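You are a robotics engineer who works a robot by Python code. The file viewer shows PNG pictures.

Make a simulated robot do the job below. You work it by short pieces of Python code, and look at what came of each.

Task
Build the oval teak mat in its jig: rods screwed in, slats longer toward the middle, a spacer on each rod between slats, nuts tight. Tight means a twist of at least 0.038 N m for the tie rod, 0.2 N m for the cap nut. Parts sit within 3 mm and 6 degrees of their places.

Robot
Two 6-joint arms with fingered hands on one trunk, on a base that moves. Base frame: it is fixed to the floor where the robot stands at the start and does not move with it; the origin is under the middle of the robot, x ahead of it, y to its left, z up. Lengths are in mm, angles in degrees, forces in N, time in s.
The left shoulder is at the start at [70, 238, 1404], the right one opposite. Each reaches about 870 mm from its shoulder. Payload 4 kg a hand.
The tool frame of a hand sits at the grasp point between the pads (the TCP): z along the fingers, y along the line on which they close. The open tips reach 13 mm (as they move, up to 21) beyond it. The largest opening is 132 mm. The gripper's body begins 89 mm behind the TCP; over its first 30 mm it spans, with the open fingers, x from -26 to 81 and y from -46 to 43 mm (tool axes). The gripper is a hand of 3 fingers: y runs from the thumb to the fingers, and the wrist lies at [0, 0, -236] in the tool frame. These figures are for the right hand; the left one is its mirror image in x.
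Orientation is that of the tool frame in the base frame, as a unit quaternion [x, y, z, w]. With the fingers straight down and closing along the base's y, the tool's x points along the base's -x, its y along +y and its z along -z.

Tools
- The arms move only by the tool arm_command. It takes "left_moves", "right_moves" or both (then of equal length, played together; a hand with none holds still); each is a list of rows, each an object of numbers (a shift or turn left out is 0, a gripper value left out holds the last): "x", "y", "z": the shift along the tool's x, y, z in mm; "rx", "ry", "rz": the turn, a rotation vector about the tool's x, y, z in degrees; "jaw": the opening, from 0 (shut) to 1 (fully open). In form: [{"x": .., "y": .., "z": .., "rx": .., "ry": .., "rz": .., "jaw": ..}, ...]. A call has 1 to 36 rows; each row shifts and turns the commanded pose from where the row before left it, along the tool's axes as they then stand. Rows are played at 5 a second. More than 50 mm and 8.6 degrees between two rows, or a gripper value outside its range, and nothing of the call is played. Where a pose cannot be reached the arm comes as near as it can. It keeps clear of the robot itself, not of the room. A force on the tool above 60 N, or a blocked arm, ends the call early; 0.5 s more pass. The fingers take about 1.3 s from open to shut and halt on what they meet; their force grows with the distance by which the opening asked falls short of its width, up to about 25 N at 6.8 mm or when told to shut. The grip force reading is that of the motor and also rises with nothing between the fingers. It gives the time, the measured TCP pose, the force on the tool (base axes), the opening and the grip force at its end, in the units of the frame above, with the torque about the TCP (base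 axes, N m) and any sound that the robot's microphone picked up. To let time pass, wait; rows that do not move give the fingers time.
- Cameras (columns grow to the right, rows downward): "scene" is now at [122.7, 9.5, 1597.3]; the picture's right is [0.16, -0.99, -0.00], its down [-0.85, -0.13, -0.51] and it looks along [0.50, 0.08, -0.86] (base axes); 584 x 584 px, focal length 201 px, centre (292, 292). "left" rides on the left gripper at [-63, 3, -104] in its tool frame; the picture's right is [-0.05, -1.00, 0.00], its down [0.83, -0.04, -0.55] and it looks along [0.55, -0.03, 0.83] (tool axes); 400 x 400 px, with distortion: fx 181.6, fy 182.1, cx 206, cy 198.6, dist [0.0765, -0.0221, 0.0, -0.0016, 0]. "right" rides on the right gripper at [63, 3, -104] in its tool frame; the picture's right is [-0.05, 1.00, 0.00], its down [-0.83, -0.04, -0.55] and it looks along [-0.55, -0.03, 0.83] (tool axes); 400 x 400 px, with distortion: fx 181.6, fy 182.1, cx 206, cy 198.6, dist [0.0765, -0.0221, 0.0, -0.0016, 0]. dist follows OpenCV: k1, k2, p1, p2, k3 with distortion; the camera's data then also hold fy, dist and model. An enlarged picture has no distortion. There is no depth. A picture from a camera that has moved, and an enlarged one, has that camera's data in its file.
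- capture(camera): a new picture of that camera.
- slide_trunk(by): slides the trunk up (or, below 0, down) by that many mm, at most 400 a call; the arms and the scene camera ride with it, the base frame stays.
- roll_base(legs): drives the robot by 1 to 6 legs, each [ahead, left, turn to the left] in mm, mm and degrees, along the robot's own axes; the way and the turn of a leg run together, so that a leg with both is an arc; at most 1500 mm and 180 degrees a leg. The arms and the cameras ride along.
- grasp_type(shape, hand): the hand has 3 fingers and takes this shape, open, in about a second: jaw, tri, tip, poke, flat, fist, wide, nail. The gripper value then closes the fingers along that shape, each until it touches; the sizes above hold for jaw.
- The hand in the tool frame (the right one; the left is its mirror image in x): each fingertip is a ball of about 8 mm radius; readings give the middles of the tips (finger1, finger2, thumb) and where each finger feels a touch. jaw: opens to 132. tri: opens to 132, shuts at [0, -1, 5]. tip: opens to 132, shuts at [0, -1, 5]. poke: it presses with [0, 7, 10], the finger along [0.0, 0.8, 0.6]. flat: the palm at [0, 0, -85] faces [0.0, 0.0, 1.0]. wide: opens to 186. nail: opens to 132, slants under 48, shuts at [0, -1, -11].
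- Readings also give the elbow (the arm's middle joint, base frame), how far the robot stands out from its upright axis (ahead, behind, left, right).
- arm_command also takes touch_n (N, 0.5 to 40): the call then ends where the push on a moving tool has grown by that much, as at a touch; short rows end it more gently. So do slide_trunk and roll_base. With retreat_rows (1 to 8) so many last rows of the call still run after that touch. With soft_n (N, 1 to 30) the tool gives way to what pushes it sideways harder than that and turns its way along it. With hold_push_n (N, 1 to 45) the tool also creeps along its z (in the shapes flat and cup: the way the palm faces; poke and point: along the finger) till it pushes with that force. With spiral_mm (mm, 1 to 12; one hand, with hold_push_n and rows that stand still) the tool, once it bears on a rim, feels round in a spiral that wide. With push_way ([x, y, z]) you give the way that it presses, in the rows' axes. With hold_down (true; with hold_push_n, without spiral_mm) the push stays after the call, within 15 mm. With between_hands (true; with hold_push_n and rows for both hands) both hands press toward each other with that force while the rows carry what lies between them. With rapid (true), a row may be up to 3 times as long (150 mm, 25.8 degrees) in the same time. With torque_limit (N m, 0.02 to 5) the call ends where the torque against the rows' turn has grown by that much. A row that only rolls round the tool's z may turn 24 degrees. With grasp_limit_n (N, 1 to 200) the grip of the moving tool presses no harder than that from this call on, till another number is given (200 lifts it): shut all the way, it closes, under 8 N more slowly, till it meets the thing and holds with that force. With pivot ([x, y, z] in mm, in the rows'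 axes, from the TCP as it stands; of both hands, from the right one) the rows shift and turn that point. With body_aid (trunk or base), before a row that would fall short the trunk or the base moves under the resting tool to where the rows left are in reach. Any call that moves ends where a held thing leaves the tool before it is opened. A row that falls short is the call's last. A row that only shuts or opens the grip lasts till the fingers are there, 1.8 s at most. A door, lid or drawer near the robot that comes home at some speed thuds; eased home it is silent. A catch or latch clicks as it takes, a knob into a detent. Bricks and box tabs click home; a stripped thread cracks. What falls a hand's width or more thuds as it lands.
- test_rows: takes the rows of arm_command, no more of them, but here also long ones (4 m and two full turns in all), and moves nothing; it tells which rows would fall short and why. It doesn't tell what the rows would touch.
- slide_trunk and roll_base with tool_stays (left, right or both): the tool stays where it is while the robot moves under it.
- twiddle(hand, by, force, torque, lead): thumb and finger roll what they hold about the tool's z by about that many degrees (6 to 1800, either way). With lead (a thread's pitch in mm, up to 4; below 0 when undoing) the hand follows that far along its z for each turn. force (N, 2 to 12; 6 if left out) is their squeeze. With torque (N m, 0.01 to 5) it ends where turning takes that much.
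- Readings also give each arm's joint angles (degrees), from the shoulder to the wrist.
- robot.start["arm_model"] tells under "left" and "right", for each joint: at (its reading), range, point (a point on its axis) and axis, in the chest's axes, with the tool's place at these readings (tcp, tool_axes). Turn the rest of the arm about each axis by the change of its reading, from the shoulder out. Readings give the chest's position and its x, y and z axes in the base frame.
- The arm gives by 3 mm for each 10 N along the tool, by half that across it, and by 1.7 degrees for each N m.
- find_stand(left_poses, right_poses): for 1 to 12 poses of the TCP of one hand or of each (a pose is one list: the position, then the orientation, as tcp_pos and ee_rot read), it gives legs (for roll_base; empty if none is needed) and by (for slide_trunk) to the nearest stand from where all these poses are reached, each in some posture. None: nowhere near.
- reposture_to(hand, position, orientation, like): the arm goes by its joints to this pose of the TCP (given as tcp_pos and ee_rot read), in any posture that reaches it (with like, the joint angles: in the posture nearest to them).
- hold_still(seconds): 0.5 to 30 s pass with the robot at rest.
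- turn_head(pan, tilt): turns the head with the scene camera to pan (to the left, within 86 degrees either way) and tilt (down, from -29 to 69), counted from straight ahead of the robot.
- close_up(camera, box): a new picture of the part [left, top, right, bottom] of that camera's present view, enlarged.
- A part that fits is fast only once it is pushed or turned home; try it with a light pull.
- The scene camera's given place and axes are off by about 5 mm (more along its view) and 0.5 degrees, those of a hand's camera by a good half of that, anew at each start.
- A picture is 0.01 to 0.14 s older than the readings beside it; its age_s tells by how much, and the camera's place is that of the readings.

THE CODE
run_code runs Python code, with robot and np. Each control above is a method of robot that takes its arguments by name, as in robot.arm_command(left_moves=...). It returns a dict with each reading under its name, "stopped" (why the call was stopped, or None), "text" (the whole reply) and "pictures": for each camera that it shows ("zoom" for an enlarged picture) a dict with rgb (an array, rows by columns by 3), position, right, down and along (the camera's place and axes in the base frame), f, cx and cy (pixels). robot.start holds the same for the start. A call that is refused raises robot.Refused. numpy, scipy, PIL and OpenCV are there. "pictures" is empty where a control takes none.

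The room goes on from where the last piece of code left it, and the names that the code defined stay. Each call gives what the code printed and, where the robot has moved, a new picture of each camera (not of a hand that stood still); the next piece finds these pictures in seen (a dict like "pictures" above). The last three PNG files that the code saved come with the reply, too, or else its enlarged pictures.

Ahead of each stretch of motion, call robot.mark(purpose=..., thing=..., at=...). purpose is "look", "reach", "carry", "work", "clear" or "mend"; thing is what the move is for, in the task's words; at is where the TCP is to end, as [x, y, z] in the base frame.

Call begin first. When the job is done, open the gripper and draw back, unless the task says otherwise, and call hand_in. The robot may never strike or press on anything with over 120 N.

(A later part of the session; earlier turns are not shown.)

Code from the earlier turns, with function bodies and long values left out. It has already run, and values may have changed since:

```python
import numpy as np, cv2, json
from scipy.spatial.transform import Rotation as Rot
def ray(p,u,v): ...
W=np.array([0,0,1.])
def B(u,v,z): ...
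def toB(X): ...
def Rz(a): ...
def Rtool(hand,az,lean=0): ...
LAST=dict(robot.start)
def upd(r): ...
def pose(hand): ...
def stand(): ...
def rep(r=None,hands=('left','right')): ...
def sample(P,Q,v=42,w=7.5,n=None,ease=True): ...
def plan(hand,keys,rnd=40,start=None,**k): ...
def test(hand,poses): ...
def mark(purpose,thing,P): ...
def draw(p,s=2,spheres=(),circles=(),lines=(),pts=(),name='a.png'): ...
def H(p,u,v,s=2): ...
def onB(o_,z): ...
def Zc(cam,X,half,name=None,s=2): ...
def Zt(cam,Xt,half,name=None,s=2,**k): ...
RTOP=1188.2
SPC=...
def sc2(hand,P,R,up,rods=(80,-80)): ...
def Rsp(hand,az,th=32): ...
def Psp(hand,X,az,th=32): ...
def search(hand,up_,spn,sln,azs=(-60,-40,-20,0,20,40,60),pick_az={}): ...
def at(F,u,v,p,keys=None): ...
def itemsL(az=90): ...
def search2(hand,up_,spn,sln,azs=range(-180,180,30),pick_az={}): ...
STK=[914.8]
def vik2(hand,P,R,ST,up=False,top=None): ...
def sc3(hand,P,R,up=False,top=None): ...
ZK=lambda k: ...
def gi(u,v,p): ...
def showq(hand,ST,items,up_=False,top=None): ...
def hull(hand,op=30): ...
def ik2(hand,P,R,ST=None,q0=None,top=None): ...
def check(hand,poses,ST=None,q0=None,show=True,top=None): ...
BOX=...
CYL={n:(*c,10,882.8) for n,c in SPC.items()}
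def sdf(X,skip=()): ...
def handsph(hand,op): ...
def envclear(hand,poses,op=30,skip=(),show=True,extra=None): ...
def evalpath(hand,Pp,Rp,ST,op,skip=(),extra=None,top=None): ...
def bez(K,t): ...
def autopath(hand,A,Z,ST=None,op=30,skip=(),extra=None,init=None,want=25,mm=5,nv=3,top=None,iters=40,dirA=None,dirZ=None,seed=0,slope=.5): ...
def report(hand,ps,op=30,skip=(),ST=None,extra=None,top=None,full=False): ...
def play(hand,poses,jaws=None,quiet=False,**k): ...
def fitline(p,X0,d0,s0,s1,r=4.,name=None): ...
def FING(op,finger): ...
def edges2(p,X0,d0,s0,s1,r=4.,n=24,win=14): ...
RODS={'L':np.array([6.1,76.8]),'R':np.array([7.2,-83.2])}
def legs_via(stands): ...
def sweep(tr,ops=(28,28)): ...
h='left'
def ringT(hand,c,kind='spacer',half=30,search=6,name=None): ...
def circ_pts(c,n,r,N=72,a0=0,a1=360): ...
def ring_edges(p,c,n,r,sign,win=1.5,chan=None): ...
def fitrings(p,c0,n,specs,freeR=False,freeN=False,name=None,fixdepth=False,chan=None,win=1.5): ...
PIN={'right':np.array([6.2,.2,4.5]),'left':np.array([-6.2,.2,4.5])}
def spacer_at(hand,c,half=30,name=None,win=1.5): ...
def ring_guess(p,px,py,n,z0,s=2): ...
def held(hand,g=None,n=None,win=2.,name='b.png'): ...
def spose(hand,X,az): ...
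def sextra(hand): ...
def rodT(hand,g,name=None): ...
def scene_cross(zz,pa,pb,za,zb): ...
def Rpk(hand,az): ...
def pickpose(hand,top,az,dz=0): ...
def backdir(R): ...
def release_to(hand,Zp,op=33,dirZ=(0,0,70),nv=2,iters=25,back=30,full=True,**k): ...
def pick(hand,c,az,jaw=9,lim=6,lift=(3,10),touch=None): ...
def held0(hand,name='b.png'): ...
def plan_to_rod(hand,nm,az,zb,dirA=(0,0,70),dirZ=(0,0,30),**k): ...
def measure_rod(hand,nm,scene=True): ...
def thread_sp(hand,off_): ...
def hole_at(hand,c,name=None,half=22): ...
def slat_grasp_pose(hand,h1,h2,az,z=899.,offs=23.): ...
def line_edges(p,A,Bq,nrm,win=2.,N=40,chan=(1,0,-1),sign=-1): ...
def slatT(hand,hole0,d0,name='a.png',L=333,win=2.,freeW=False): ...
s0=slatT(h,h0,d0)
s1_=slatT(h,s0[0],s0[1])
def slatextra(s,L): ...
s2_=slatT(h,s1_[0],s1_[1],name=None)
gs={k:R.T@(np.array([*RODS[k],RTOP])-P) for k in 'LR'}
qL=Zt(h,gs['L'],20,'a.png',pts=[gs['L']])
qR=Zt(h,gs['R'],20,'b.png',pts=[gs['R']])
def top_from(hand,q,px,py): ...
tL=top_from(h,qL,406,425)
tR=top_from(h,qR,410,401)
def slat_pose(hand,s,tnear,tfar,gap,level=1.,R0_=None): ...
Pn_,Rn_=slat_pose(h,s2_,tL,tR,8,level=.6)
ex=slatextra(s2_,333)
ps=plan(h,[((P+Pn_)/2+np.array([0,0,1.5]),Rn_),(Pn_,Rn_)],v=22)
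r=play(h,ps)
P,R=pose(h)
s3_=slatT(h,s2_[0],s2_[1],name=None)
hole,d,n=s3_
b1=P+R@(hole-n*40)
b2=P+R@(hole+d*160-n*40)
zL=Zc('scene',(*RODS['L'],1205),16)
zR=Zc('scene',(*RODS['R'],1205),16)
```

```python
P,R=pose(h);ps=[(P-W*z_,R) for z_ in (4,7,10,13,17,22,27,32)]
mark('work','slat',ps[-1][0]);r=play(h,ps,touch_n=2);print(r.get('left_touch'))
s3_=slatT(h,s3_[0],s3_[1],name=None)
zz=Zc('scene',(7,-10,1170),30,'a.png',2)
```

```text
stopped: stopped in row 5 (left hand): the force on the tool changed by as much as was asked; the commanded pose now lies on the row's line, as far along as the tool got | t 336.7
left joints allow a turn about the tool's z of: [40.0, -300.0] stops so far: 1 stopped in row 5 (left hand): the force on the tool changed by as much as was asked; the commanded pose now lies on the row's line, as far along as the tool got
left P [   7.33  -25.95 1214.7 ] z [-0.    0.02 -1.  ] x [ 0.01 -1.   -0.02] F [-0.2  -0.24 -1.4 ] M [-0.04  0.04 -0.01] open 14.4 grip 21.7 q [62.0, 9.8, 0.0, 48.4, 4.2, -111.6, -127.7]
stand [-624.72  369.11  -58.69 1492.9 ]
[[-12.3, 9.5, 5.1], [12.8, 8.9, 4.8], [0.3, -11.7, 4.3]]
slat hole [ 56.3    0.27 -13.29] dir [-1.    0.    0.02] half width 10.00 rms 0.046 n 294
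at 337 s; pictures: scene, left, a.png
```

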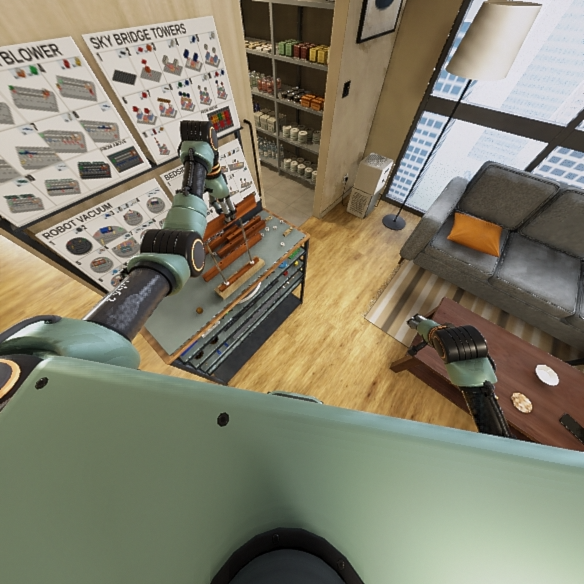

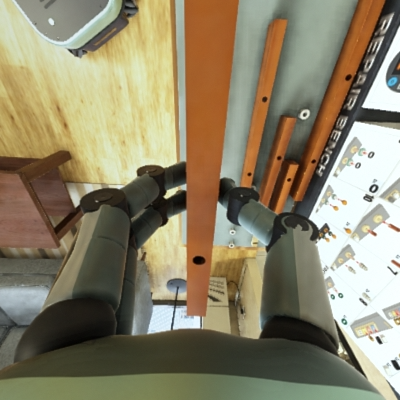

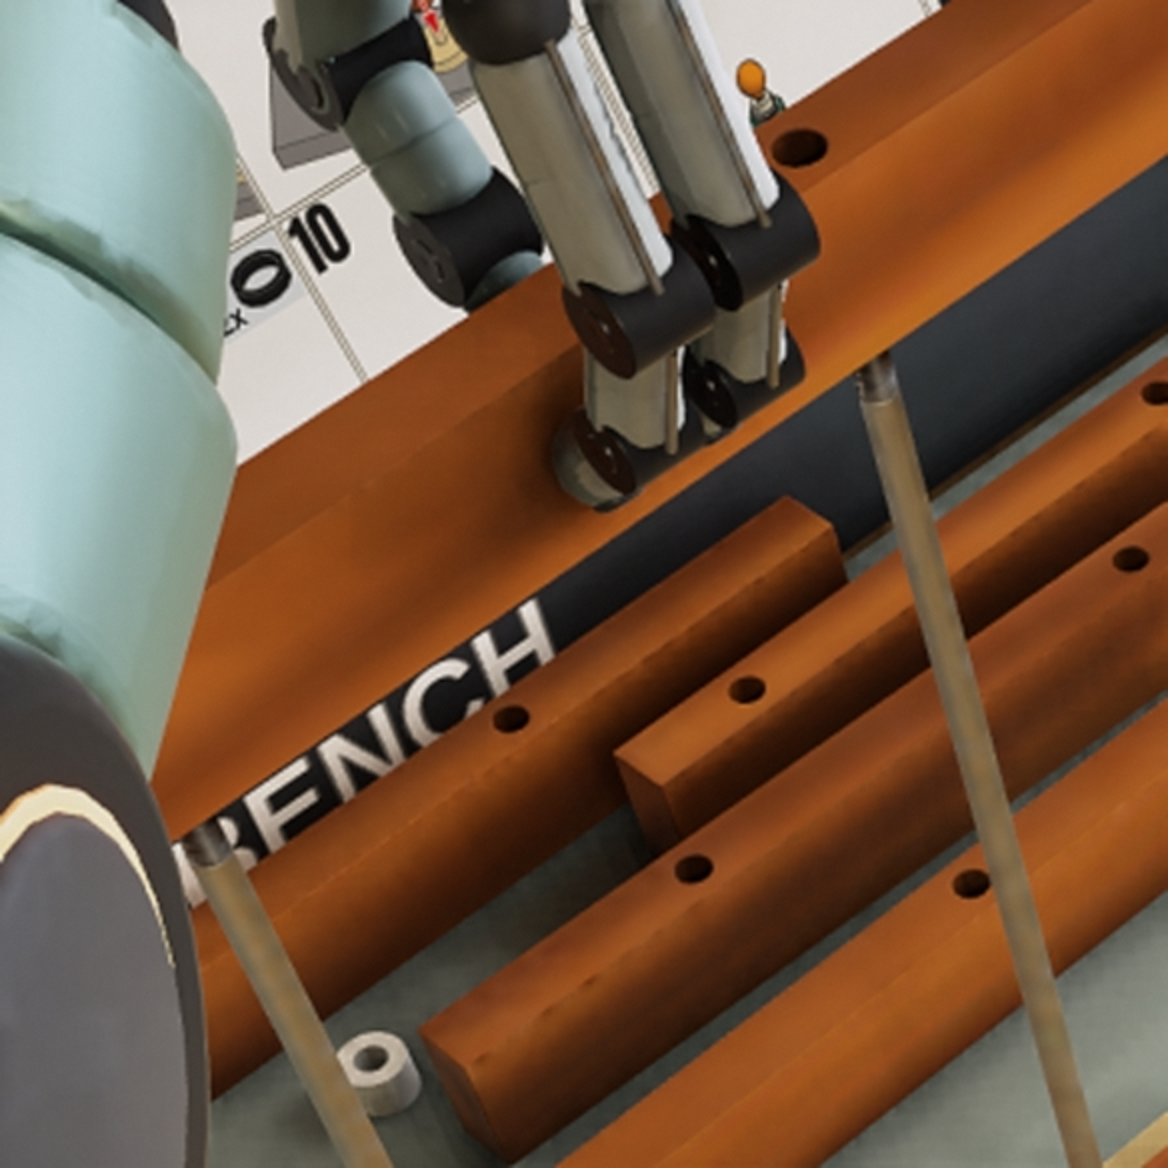

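```python
P,R=pose(h);hole,d,n=s3_;print(d*100,n*100)
b1=P+R@(hole-n*40);b2=P+R@(hole+d*160-n*40);print('far',b1-tR,'near',b2-tL)
zL=Zc('scene',(*RODS['L'],1185),16,'a.png',2);zR=Zc('scene',(*RODS['R'],1205),16,'b.png',2)
z3=Zc('scene',(7,150,1205),25,'c.png',1)
```

```text
[-99.98   0.11   2.08] [ -2.08   0.   -99.98]
far [ 0.07  0.8  -1.46] near [-0.31  1.37 -1.24]
at 337 s; pictures: a.png, b.png, c.png
```

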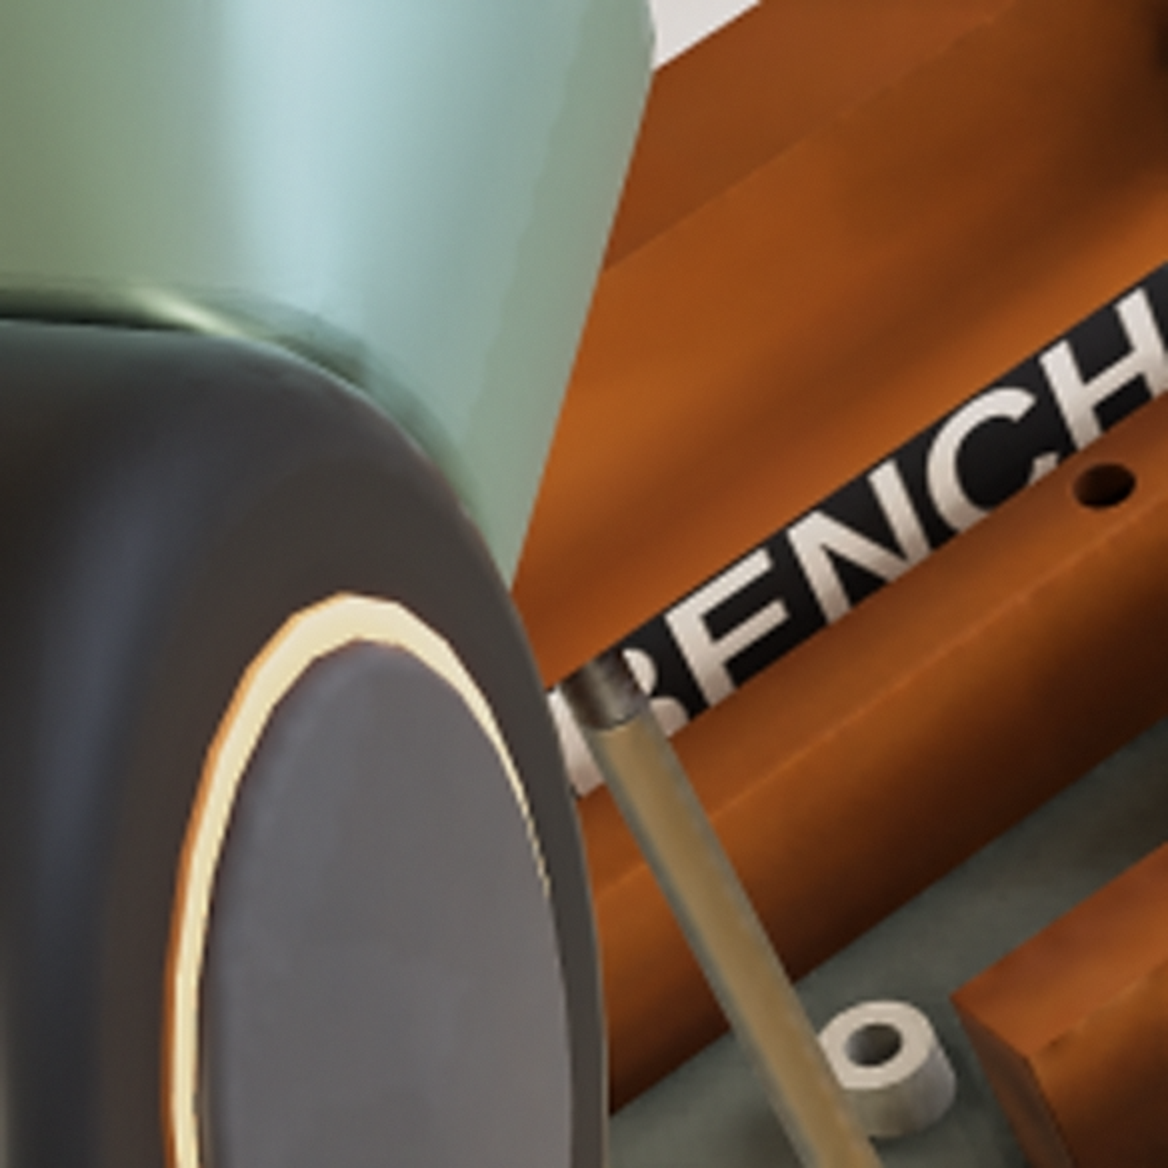

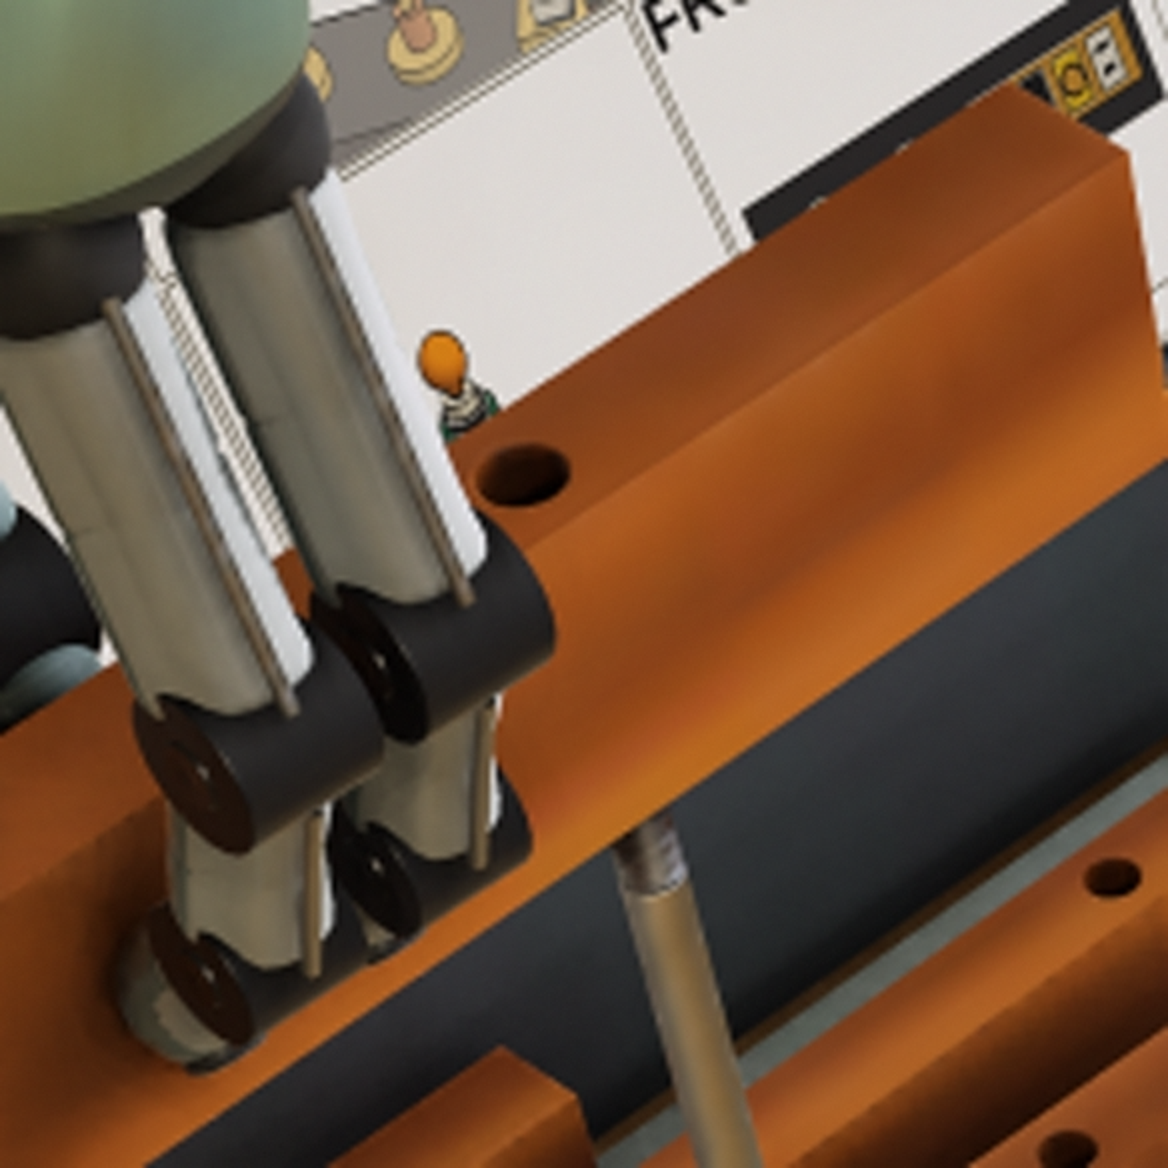

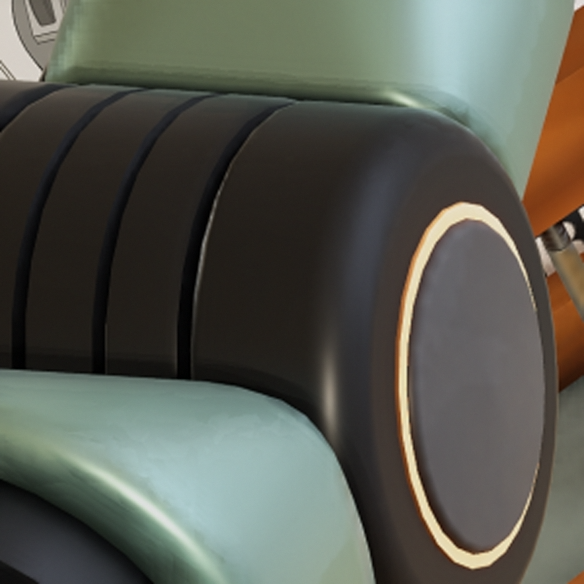

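```python
zh=(P+R@hole)[2];print(zh)
a=onB(H(zR,524,474),zh);w=(a-toB(zR['position']))[:2];w/=np.linalg.norm(w);nn=np.array([-w[1],w[0]])
for px,py in ((655,885),(706,1130)):
    b=onB(H(zR,px,py),1175);print((b-a)[:2]@nn,nn)
# front face: top and bottom edge near the far hole give the roll
print(onB(H(zR,1128,153),zh),onB(H(zR,1015,85),zh),onB(H(zR,700,440),zh),onB(H(zR,800,716),zh-40),onB(H(zR,400,995),zh-40),onB(H(zL,800,520),zh-40),onB(H(zL,750,170),zh),a)
```

```text
1226.7368120358744
-2.2853647373192914 [0.53 0.85]
-0.5886023833154681 [0.53 0.85]
[   0.15 -167.06 1226.74] [  19.45 -167.49 1226.74] [  -1.12  -99.5  1226.74] [  -0.2  -104.66 1186.74] [  -1.27  -42.37 1186.74] [  -2.31   50.98 1186.74] [  -1.78   40.06 1226.74] [   9.29  -82.75 1226.74]
at 337 s; pictures: none, as the robot has not moved
```

```python
P,R=pose(h);d_=np.array([-.2,-1.6,0]);ps=[(P+d_+W*.5,R)]+[(P+d_-W*z_,R) for z_ in (1,3,6,10,15,20)]
r=play(h,ps,touch_n=2.5);print(r.get('left_touch'))
s3_=slatT(h,s3_[0],s3_[1],name=None);P,R=pose(h);hole,d,n=s3_
b1=P+R@(hole-n*40);b2=P+R@(hole+d*160-n*40);print('far',b1-tR,'near',b2-tL)
zz=Zc('scene',(7,-10,1170),30,'a.png',1)
```

```text
stopped: None | t 338.5
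left joints allow a turn about the tool's z of: [40.0, -300.0] stops so far: 1
left P [   8.52  -28.9  1194.4 ] z [-0.    0.02 -1.  ] x [ 0.01 -1.   -0.02] F [ 0.29  1.28 -1.6 ] M [-0.04  0.01 -0.03] open 14.3 grip 21.6 q [61.2, 9.6, 0.0, 46.1, 4.2, -108.5, -127.7]
stand [-624.72  369.11  -58.69 1492.9 ]
[[-11.0, 9.5, 5.1], [11.5, 8.6, 5.0], [0.4, -10.9, 4.0]]
slat hole [ 55.63   0.33 -14.57] dir [-1.   -0.    0.04] half width 10.00 rms 0.041 n 294
far [  1.2   -2.44 -20.45] near [  1.2   -1.91 -23.97]
at 339 s; pictures: scene, left, a.png
```

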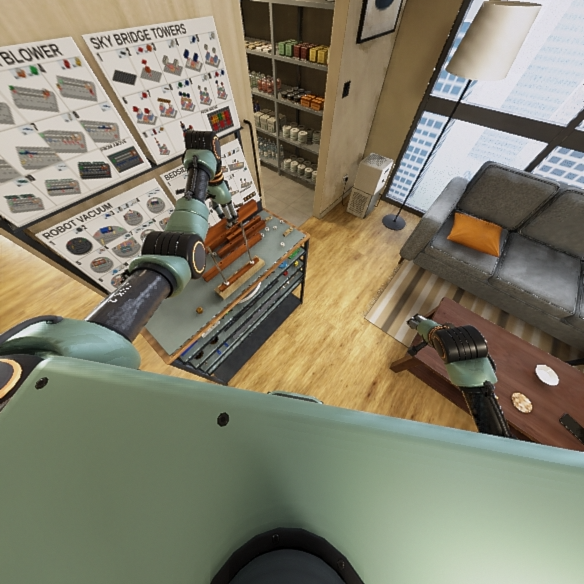

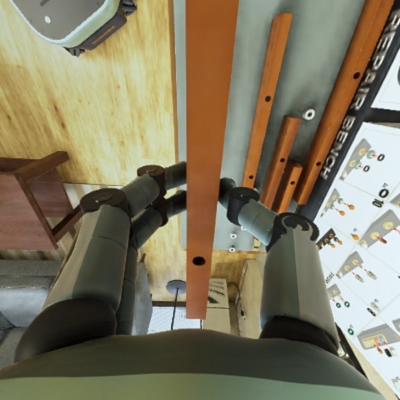

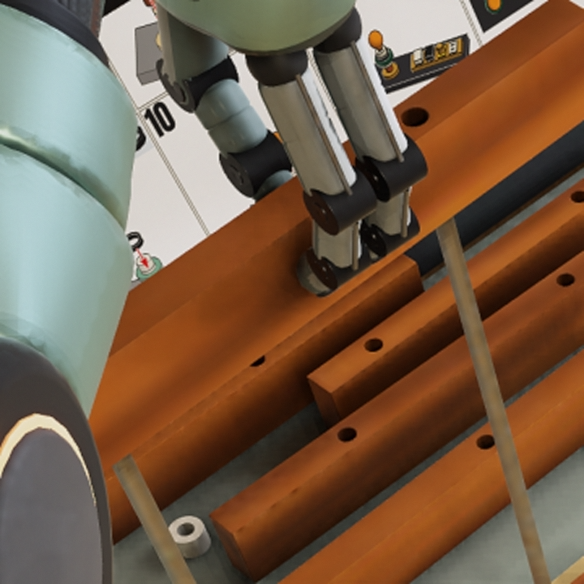

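```python
P,R=pose(h);Ru=Rz(np.degrees(np.arctan2(R[0,0],-R[1,0])))@Rtool(h,-90);pv=np.array([-24,0,8.])
X=P+R@pv+np.array([-.8,1.3,-70]);Pe=X-Ru@pv;print(Pe,Ru)
ps=plan(h,[(Pe,Ru)],v=16);report(h,ps,15,full=True)
S_=stand();S_[3]-=168
print(envclear(h,[(Pe-W*z_,Ru) for z_ in (0,50,100,168)],15,show=False));report(h,[(Pe-W*168,Ru)],15,ST=S_,full=True)
mark('carry','slat',Pe-W*168);r=play(h,ps);print(r.get('left_touch'))
q=Zt(h,np.array([56,0,-35.]),50,'a.png')
```

```text
[   7.7   -27.42 1124.93] [[ 0.01 -1.    0.  ]
 [-1.   -0.01  0.  ]
 [ 0.    0.   -1.  ]]
[[   8  -29 1187   62    9   42    4 -105 -128   10  186   33]
 [   8  -28 1172   61   10   42    4 -104 -128   11  174   33]
 [   8  -28 1157   60   10   41    5 -102 -128   11  162   33]
 [   8  -28 1142   59   10   40    5  -99 -128   11  149   34]
 [   8  -28 1130   58   10   39    5  -98 -128   10  141   34]
 [   8  -27 1125   58    9   39    5  -97 -128   10  137   34]]
6 rows; margin 9.6 (row 0), arm 137, hand 33 (row 0), jump 2 end q [  58.    9.    0.   39.    5.  -97. -128.]
[('rodR', (8.0, 8, 3)), ('rodL', (11.3, 1, 2)), ('base', (29.3, 29, 3)), ('spR', (36.3, 11, 3))]
[[   8  -27  957   58    9   39    5  -97 -128   10   19    8]]
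1 rows; margin 10.0 (row 0), arm 19, hand 8 (row 0), jump 0 end q [  58.    9.    0.   39.    5.  -97. -128.]
stopped: None | t 340.1
left joints allow a turn about the tool's z of: [40.0, -300.0] stops so far: 1
left P [   7.8   -27.75 1125.8 ] z [ 0. -0. -1.] x [ 0.01 -1.    0.  ] F [ 0.13 -1.56 -1.7 ] M [-0.02 -0.03  0.01] open 14.3 grip 22.4 q [56.1, 9.6, 0.0, 43.1, 5.3, -99.3, -127.6]
stand [-624.72  369.11  -58.69 1492.9 ]
[[-10.9, 8.8, 4.1], [11.1, 9.3, 4.8], [0.1, -11.3, 3.5]]
at 340 s; pictures: scene, left, a.png
```

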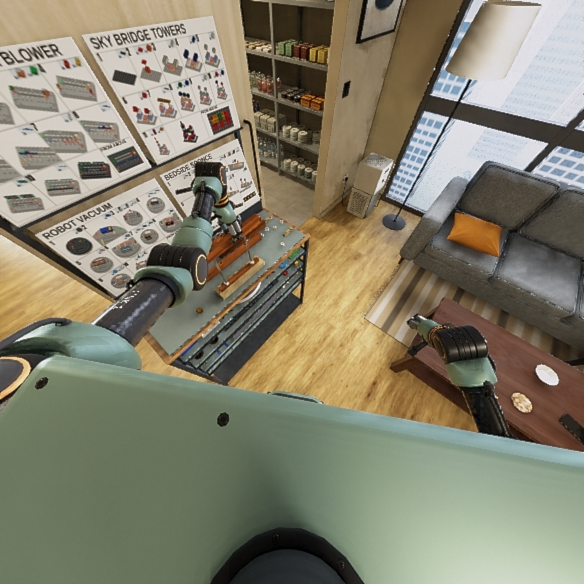

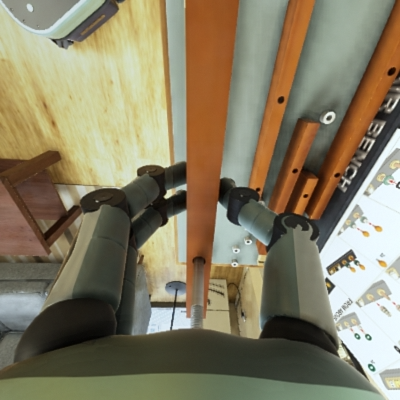

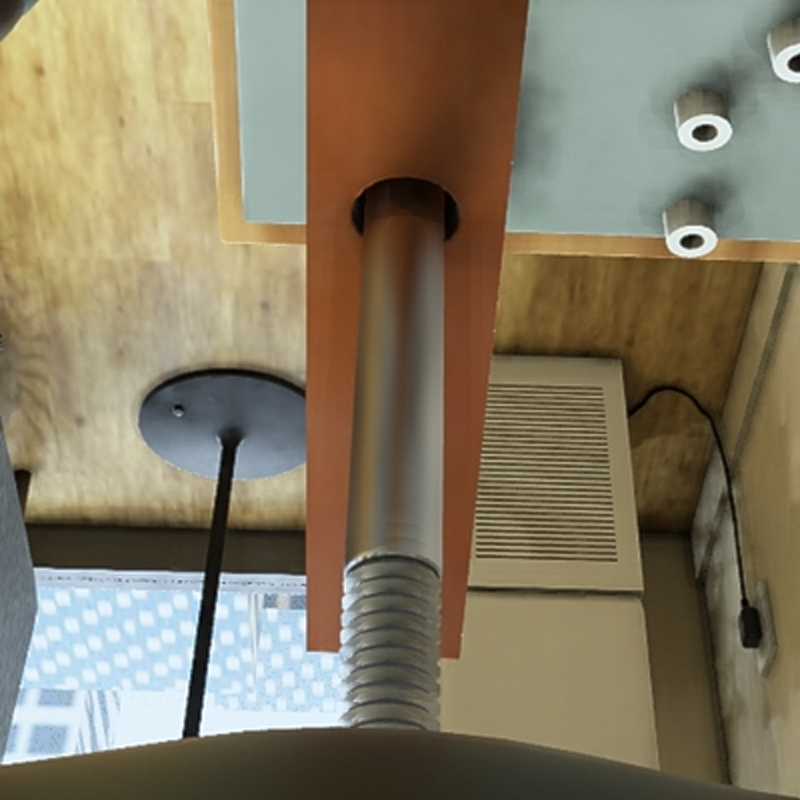

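```python
r=robot.slide_trunk(by=-163,touch_n=6);rep(r,(h,));print(r.get('left_touch'))
zz=Zc('scene',(7,-10,1000),48,'a.png',2)
```

```text
stopped: None | t 350.8
stops so far: 1
left P [  6.39 -27.51 961.7 ] z [ 0. -0. -1.] x [ 0.01 -1.    0.  ] F [-0.48 -0.13 -2.  ] M [-0.05  0.07 -0.03] open 14.1 grip 22.1 q [56.1, 9.6, 0.0, 42.9, 5.3, -99.1, -127.6]
stand [-624.72  369.11  -58.69 1330.1 ]
[[-11.0, 8.1, 4.8], [12.2, 7.4, 4.9], [-0.5, -11.8, 4.6]]
at 351 s; pictures: scene, right, left, a.png
```

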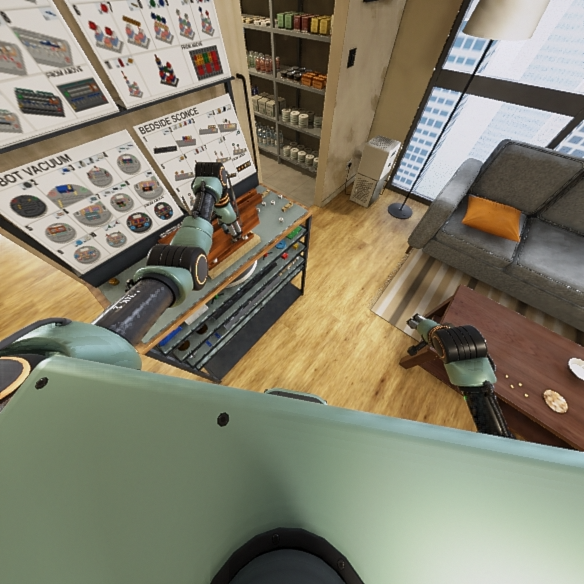

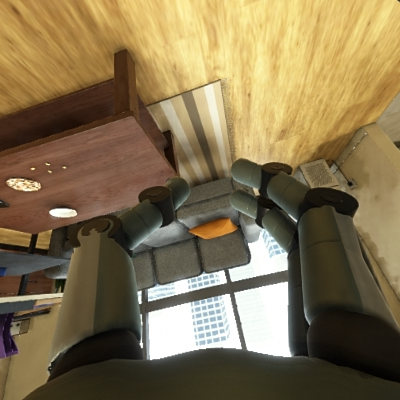

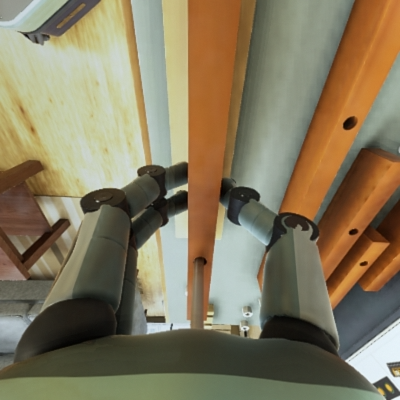

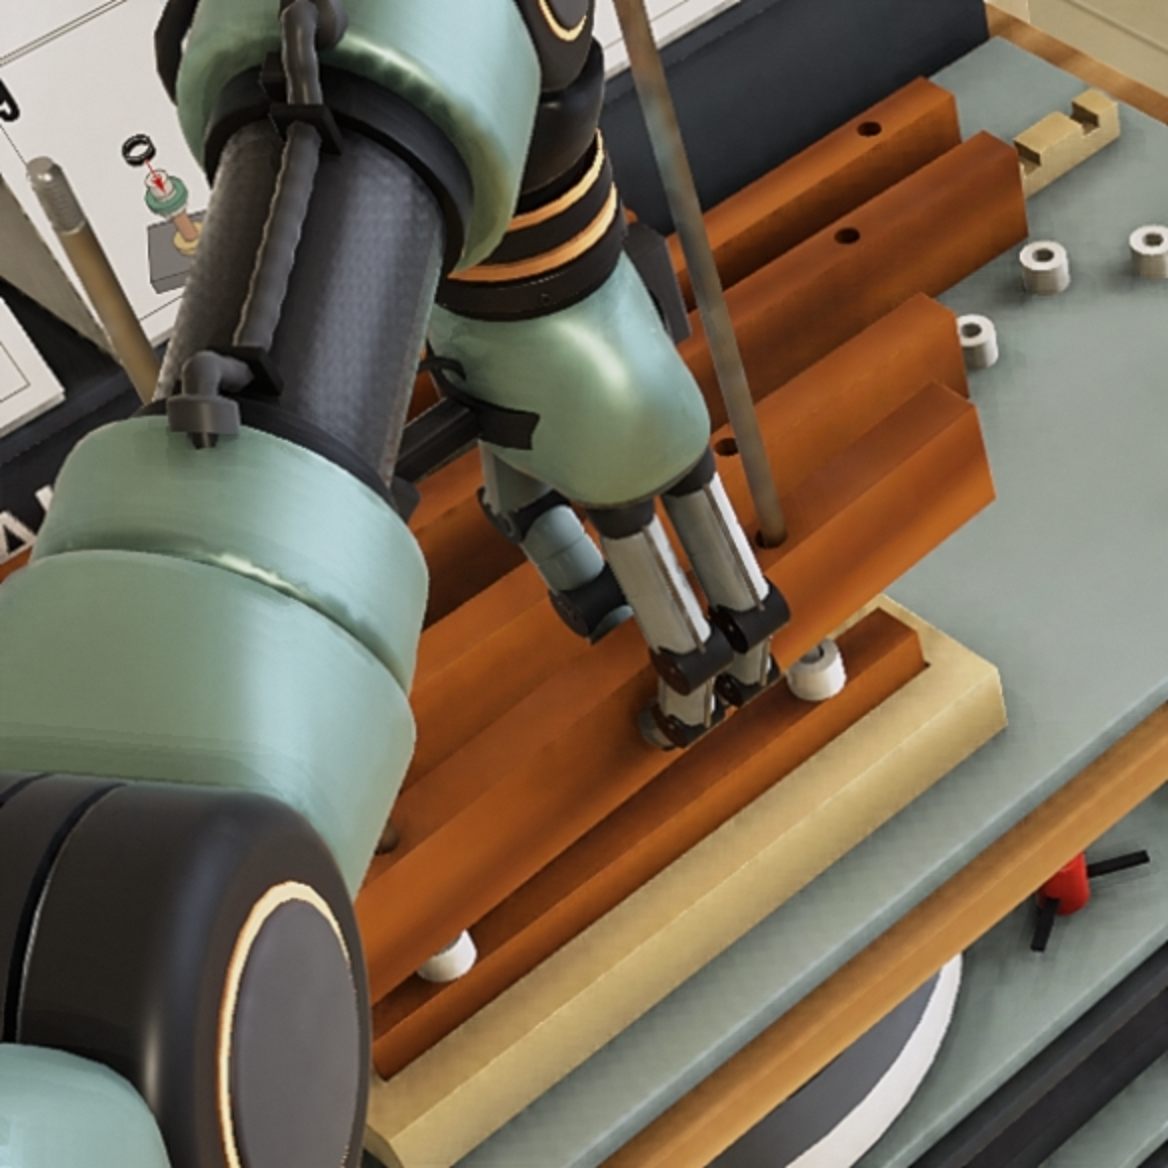

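```python
P,R=pose(h);mark('work','slat',P-W*7)
r=play(h,[(P-W*z_,R) for z_ in (3,5.5,7.5,9,10.5)],touch_n=3.5);print(r.get('left_touch'))
s3_=slatT(h,s3_[0],s3_[1],name=None);P,R=pose(h);hole,d,n=s3_;print(P+R@hole,P+R@(hole+d*160))
BOX['E1']=(6.7,-3.3,.4,166.5,10,926.8,966.8);STK[0]=966.8
for a in range(-70,1,10):
    Pq,Rq=pickpose(h,(*SPC['s10'],882.8),a);print(a,envclear(h,[(Pq,Rq)],28,skip=('s10',),show=False)[:2],ik2(h,Pq,Rq)[1].round())
for nm,azl in (('L',(-85,-75,-65)),('R',(-45,-35,-25))):
    for az in azl: print(nm,az,[np.round(ik2(h,*spose(h,(*RODS[nm],z_),az))[1:]) for z_ in (1225,980)])
```

```text
stopped: stopped in row 5 (left hand): the force on the tool changed by as much as was asked; the commanded pose now lies on the row's line, as far along as the tool got | t 352.6
left joints allow a turn about the tool's z of: [40.0, -300.0] stops so far: 1 stopped in row 5 (left hand): the force on the tool changed by as much as was asked; the commanded pose now lies on the row's line, as far along as the tool got
left P [  6.53 -27.14 954.9 ] z [ 0.  0. -1.] x [ 0.01 -1.   -0.  ] F [-0.69 -0.37 -0.5 ] M [0.07 0.05 0.01] open 14.0 grip 21.6 q [56.2, 9.5, 0.0, 41.4, 5.1, -97.8, -127.7]
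stand [-624.72  369.11  -58.69 1330.1 ]
[[-10.8, 7.5, 4.9], [12.3, 7.9, 5.1], [-0.2, -12.2, 3.6]]
slat hole [ 56.73  -0.56 -11.94] dir [-1. -0. -0.] half width 10.00 rms 0.037 n 295
[  7.55 -83.9  966.62] [  6.49  76.09 967.62]
-70 [('n1', (8.1, 32, 0)), ('strip', (46.7, 35, 0))] 8.0
-60 [('n1', (10.5, 31, 0)), ('strip', (55.9, 35, 0))] 7.0
-50 [('n1', (13.5, 31, 0)), ('strip', (63.0, 29, 0))] 6.0
-40 [('n1', (17.1, 30, 0)), ('strip', (66.5, 29, 0))] 5.0
-30 [('n1', (19.9, 29, 0)), ('strip', (70.4, 29, 0))] 6.0
-20 [('n1', (23.3, 29, 0)), ('strip', (68.2, 11, 0))] 8.0
-10 [('n1', (27.1, 29, 0)), ('strip', (65.0, 11, 0))] 10.0
0 [('n1', (31.3, 29, 0)), ('strip', (62.3, 11, 0))] 12.0
L -85 [array([ -3., 199.]), array([21., 95.])]
L -75 [array([ -3., 198.]), array([21., 97.])]
L -65 [array([ -5., 194.]), array([22., 98.])]
R -45 [array([  5., 149.]), array([29., 56.])]
R -35 [array([  5., 157.]), array([27., 73.])]
R -25 [array([  5., 165.]), array([24., 90.])]
at 353 s; pictures: scene, left, 831_zoom.png, 833_zoom.png, 835_zoom.png
```

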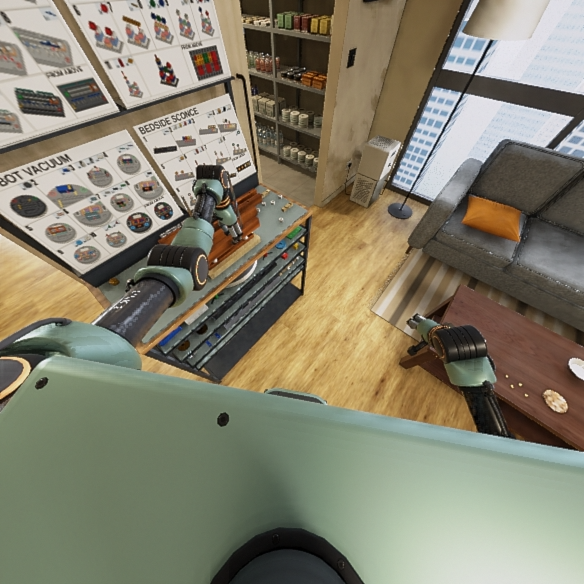

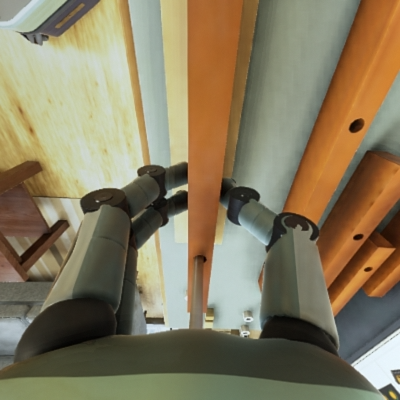

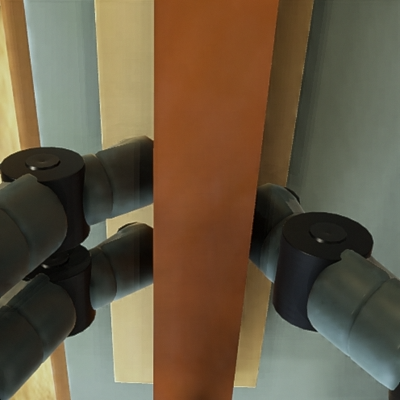

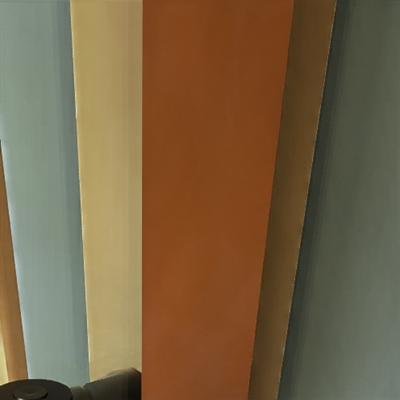

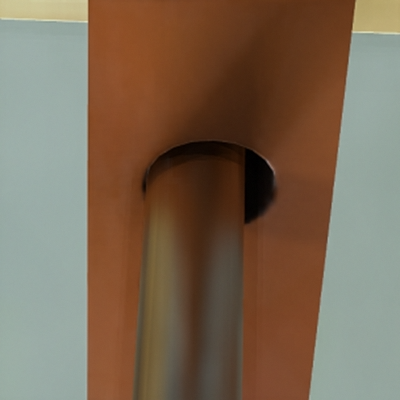

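```python
P,R=pose(h);mark('clear','slat',P+W*46)
r=robot.arm_command(left_moves=[{'jaw':32/132}]);upd(r)
r=robot.slide_trunk(by=46);rep(r,(h,))
P,R=pose(h);Z_=pickpose(h,(*SPC['s10'],882.8),-10,27)
k1=P+np.array([-32,3,0])
ps=[(P+np.array([-12,1,0]),R),(k1,R)]+sample(*autopath(h,(k1,R),Z_,op=30,dirA=(-110,10,0),dirZ=(0,0,60),nv=3,iters=40,want=32,slope=.35,init=[[-120,30,0],[-60,60,10],[0,30,20]]),ease=True)
report(h,ps,30,full=True);test(h,ps)
```

```text
stopped: None | t 355.0
stops so far: 1
left P [  7.37 -26.93 999.6 ] z [ 0.  0. -1.] x [ 0.01 -1.   -0.  ] F [-0.28  0.11 -0.2 ] M [-0.02  0.03  0.02] open 31.0 grip 0.1 q [56.1, 9.6, 0.0, 41.6, 5.2, -97.8, -127.7]
stand [-624.72  369.11  -58.69 1373.  ]
[[  -5  -26 1000   55    9   44    5  -99 -127   13   38   14]
 [ -25  -24 1000   51    7   52    5 -102 -126   13   48   19]
 [ -35  -22 1000   46    6   60    3 -104 -122   11   57   22]
 [ -53  -16 1004   39    4   73   -1 -105 -116   10   77   35]
 [ -67   -3 1011   33    2   84   -5 -106 -112    9  101   51]
 [ -75   19 1022   27    2   95   -9 -107 -107    8  102   47]
 [ -71   50 1033   23    4  104   -8 -109 -101    6   97   36]
 [ -55   86 1039   19   12  110   -1 -110  -93    5  122   32]
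 [ -32  119 1038   15   22  112    8 -108  -82    7  132   38]
 [  -6  149 1031   12   32  112   18 -104  -72   11  134   38]
 [  23  176 1022    8   41  110   26  -98  -63   17  140   35]
 [  52  201 1011    5   48  106   32  -91  -56   16  151   36]
 [  81  225  998    2   53  102   36  -84  -49   13  165   51]
 [ 111  250  986   -1   57   97   38  -77  -44   11  183   78]
 [ 139  274  974   -3   60   92   40  -72  -39   10  203   85]
 [ 165  299  962   -5   61   88   40  -66  -34    9  220   71]
 [ 188  323  948   -6   62   83   39  -61  -29    9  208   51]
 [ 202  339  931   -6   60   79   37  -56  -25   10  188   35]
 [ 204  342  918   -6   58   77   35  -54  -24   11  174   22]]
19 rows; margin 5.2 (row 7), arm 38, hand 14 (row 0), jump 13 end q [ -6.  58.   0.  77.  35. -54. -24.]
every row is in reach
left fingertips at the last pose, as now bent (base frame): [[518.0, 347.0, 911.0], [535.0, 358.0, 923.0], [504.0, 396.0, 910.0]]
at 355 s; pictures: scene, right, left
```

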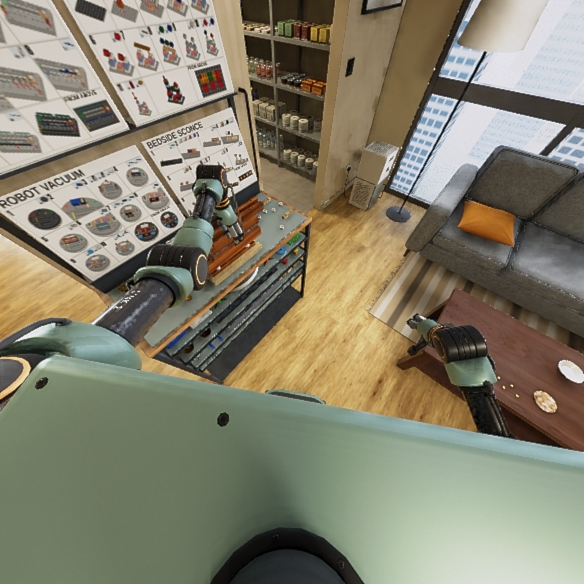

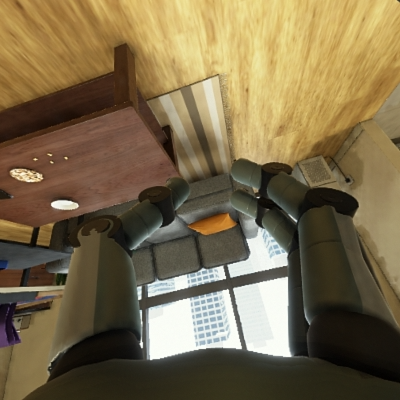

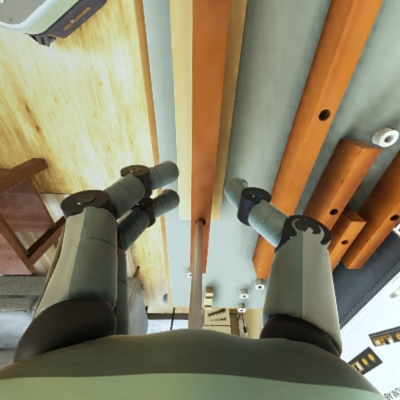

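```python
mark('reach','spacer',Z_[0]);r=play(h,ps,{6:28})
c,e=spacer_at(h,(*SPC['s10'],882.8),name='a.png');print(c,e)
zz=Zc('scene',(7,0,950),48,'c.png',1)
```

```text
stopped: None | t 359.9
left joints allow a turn about the tool's z of: [150.0, -190.0] stops so far: 1
left P [201.22 339.79 918.9 ] z [ 0.53 -0.07 -0.85] x [0.84 0.16 0.51] F [-0.04  0.98  0.6 ] M [-0.03 -0.01  0.  ] open 28.3 grip 0.0 q [-7.8, 59.0, 0.0, 78.8, 34.9, -54.6, -21.6]
stand [-624.72  369.11  -58.69 1374.  ]
[206.21 340.99 882.35] 0.021886615255617414
at 360 s; pictures: scene, left, a.png, c.png
```

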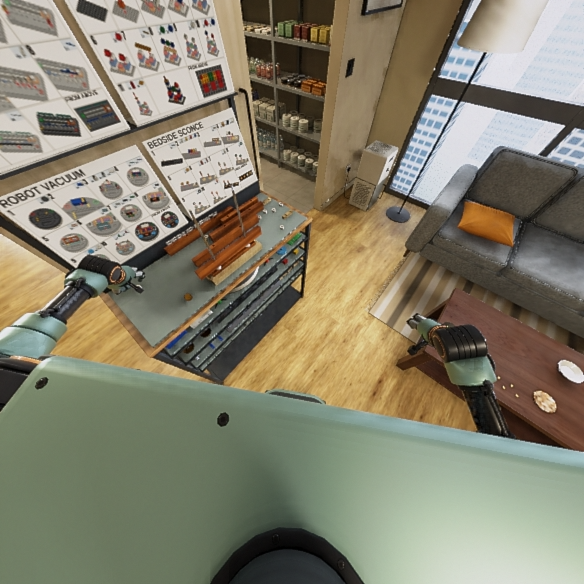

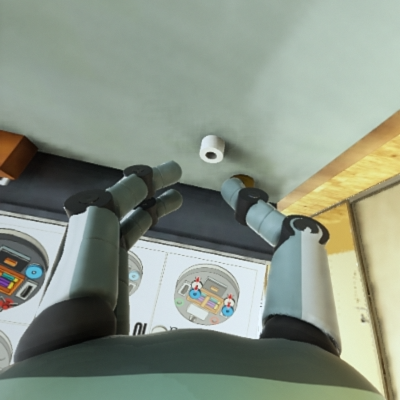

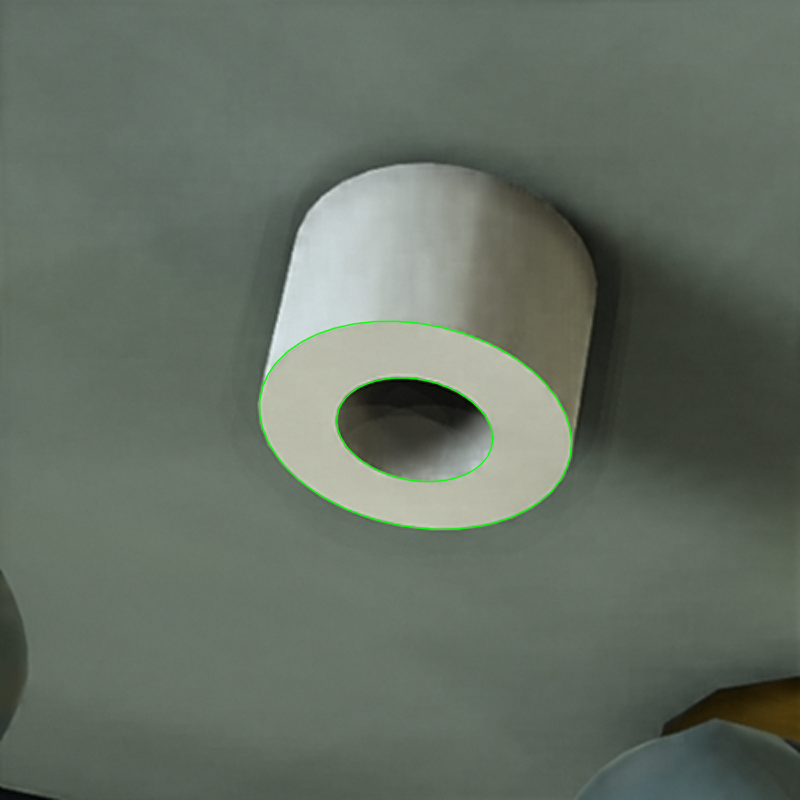

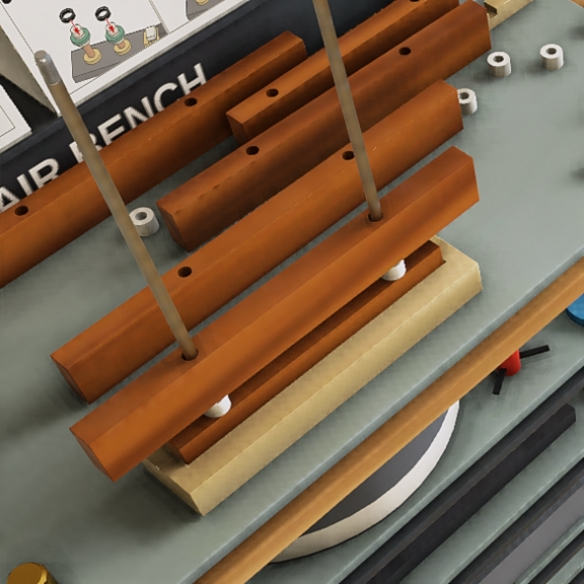

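```python
FWD={'left':1.3,'right':1.3};DZ={'left':1.1,'right':1.1}
def pickpose(hand,top,az,dz=0):
    R=Rpk(hand,az);d=np.array([np.cos(np.radians(az)),np.sin(np.radians(az)),0]);e=np.cross(W,d)*(-1 if hand=='left' else 1)
    return np.array(top,float)-FWD[hand]*d-.8*e+W*(DZ[hand]+dz)-R@PIN[hand],R
def lift(hand,to,zs=(3,10,22)):
    P,R=pose(hand);mark('carry','spacer',to)
    r=play(hand,[(P+W*z_,R) for z_ in zs]);print(r.get(hand+'_touch'),LAST[hand+'_fingertips']);return held0(hand)
r=pick(h,c,-10);lift(h,(6,77,1218));del CYL['s10']
```

```text
shift [  6.69   3.68 -28.49]
down None [ 1.65  2.15 -1.01] [1.22 0.37 2.1 ] [None, None, [-4.9, -25.2, 14.6]]
shut 13.3 5.6 [[-14.8, 11.6, 12.2], None, [-3.8, -8.6, 3.3]] [ 0.93 -1.45  2.9 ]
stopped: None | t 363.8
left joints allow a turn about the tool's z of: [140.0, -190.0] stops so far: 1
left P [208.67 346.62 910.7 ] z [ 0.53 -0.06 -0.85] x [0.84 0.16 0.51] F [-0.19  0.07 -0.2 ] M [-0.04 -0.02  0.03] open 13.2 grip 2.9 q [-5.9, 57.5, 0.0, 75.6, 34.5, -53.7, -24.0]
stand [-624.72  369.11  -58.69 1374.7 ]
[[-11.0, 7.4, 3.8], None, [-4.7, -9.6, 1.4]] [[-11.8, 14.2, 5.1], [12.4, 11.3, 4.4], [0.8, -15.7, 4.0]]
held [-6.91  0.26  4.16] [ 0.49  0.19 -0.85] rms 0.043 axis in bench [-0.02 -0.06  1.  ]
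at 364 s; pictures: scene, left, b.png
```

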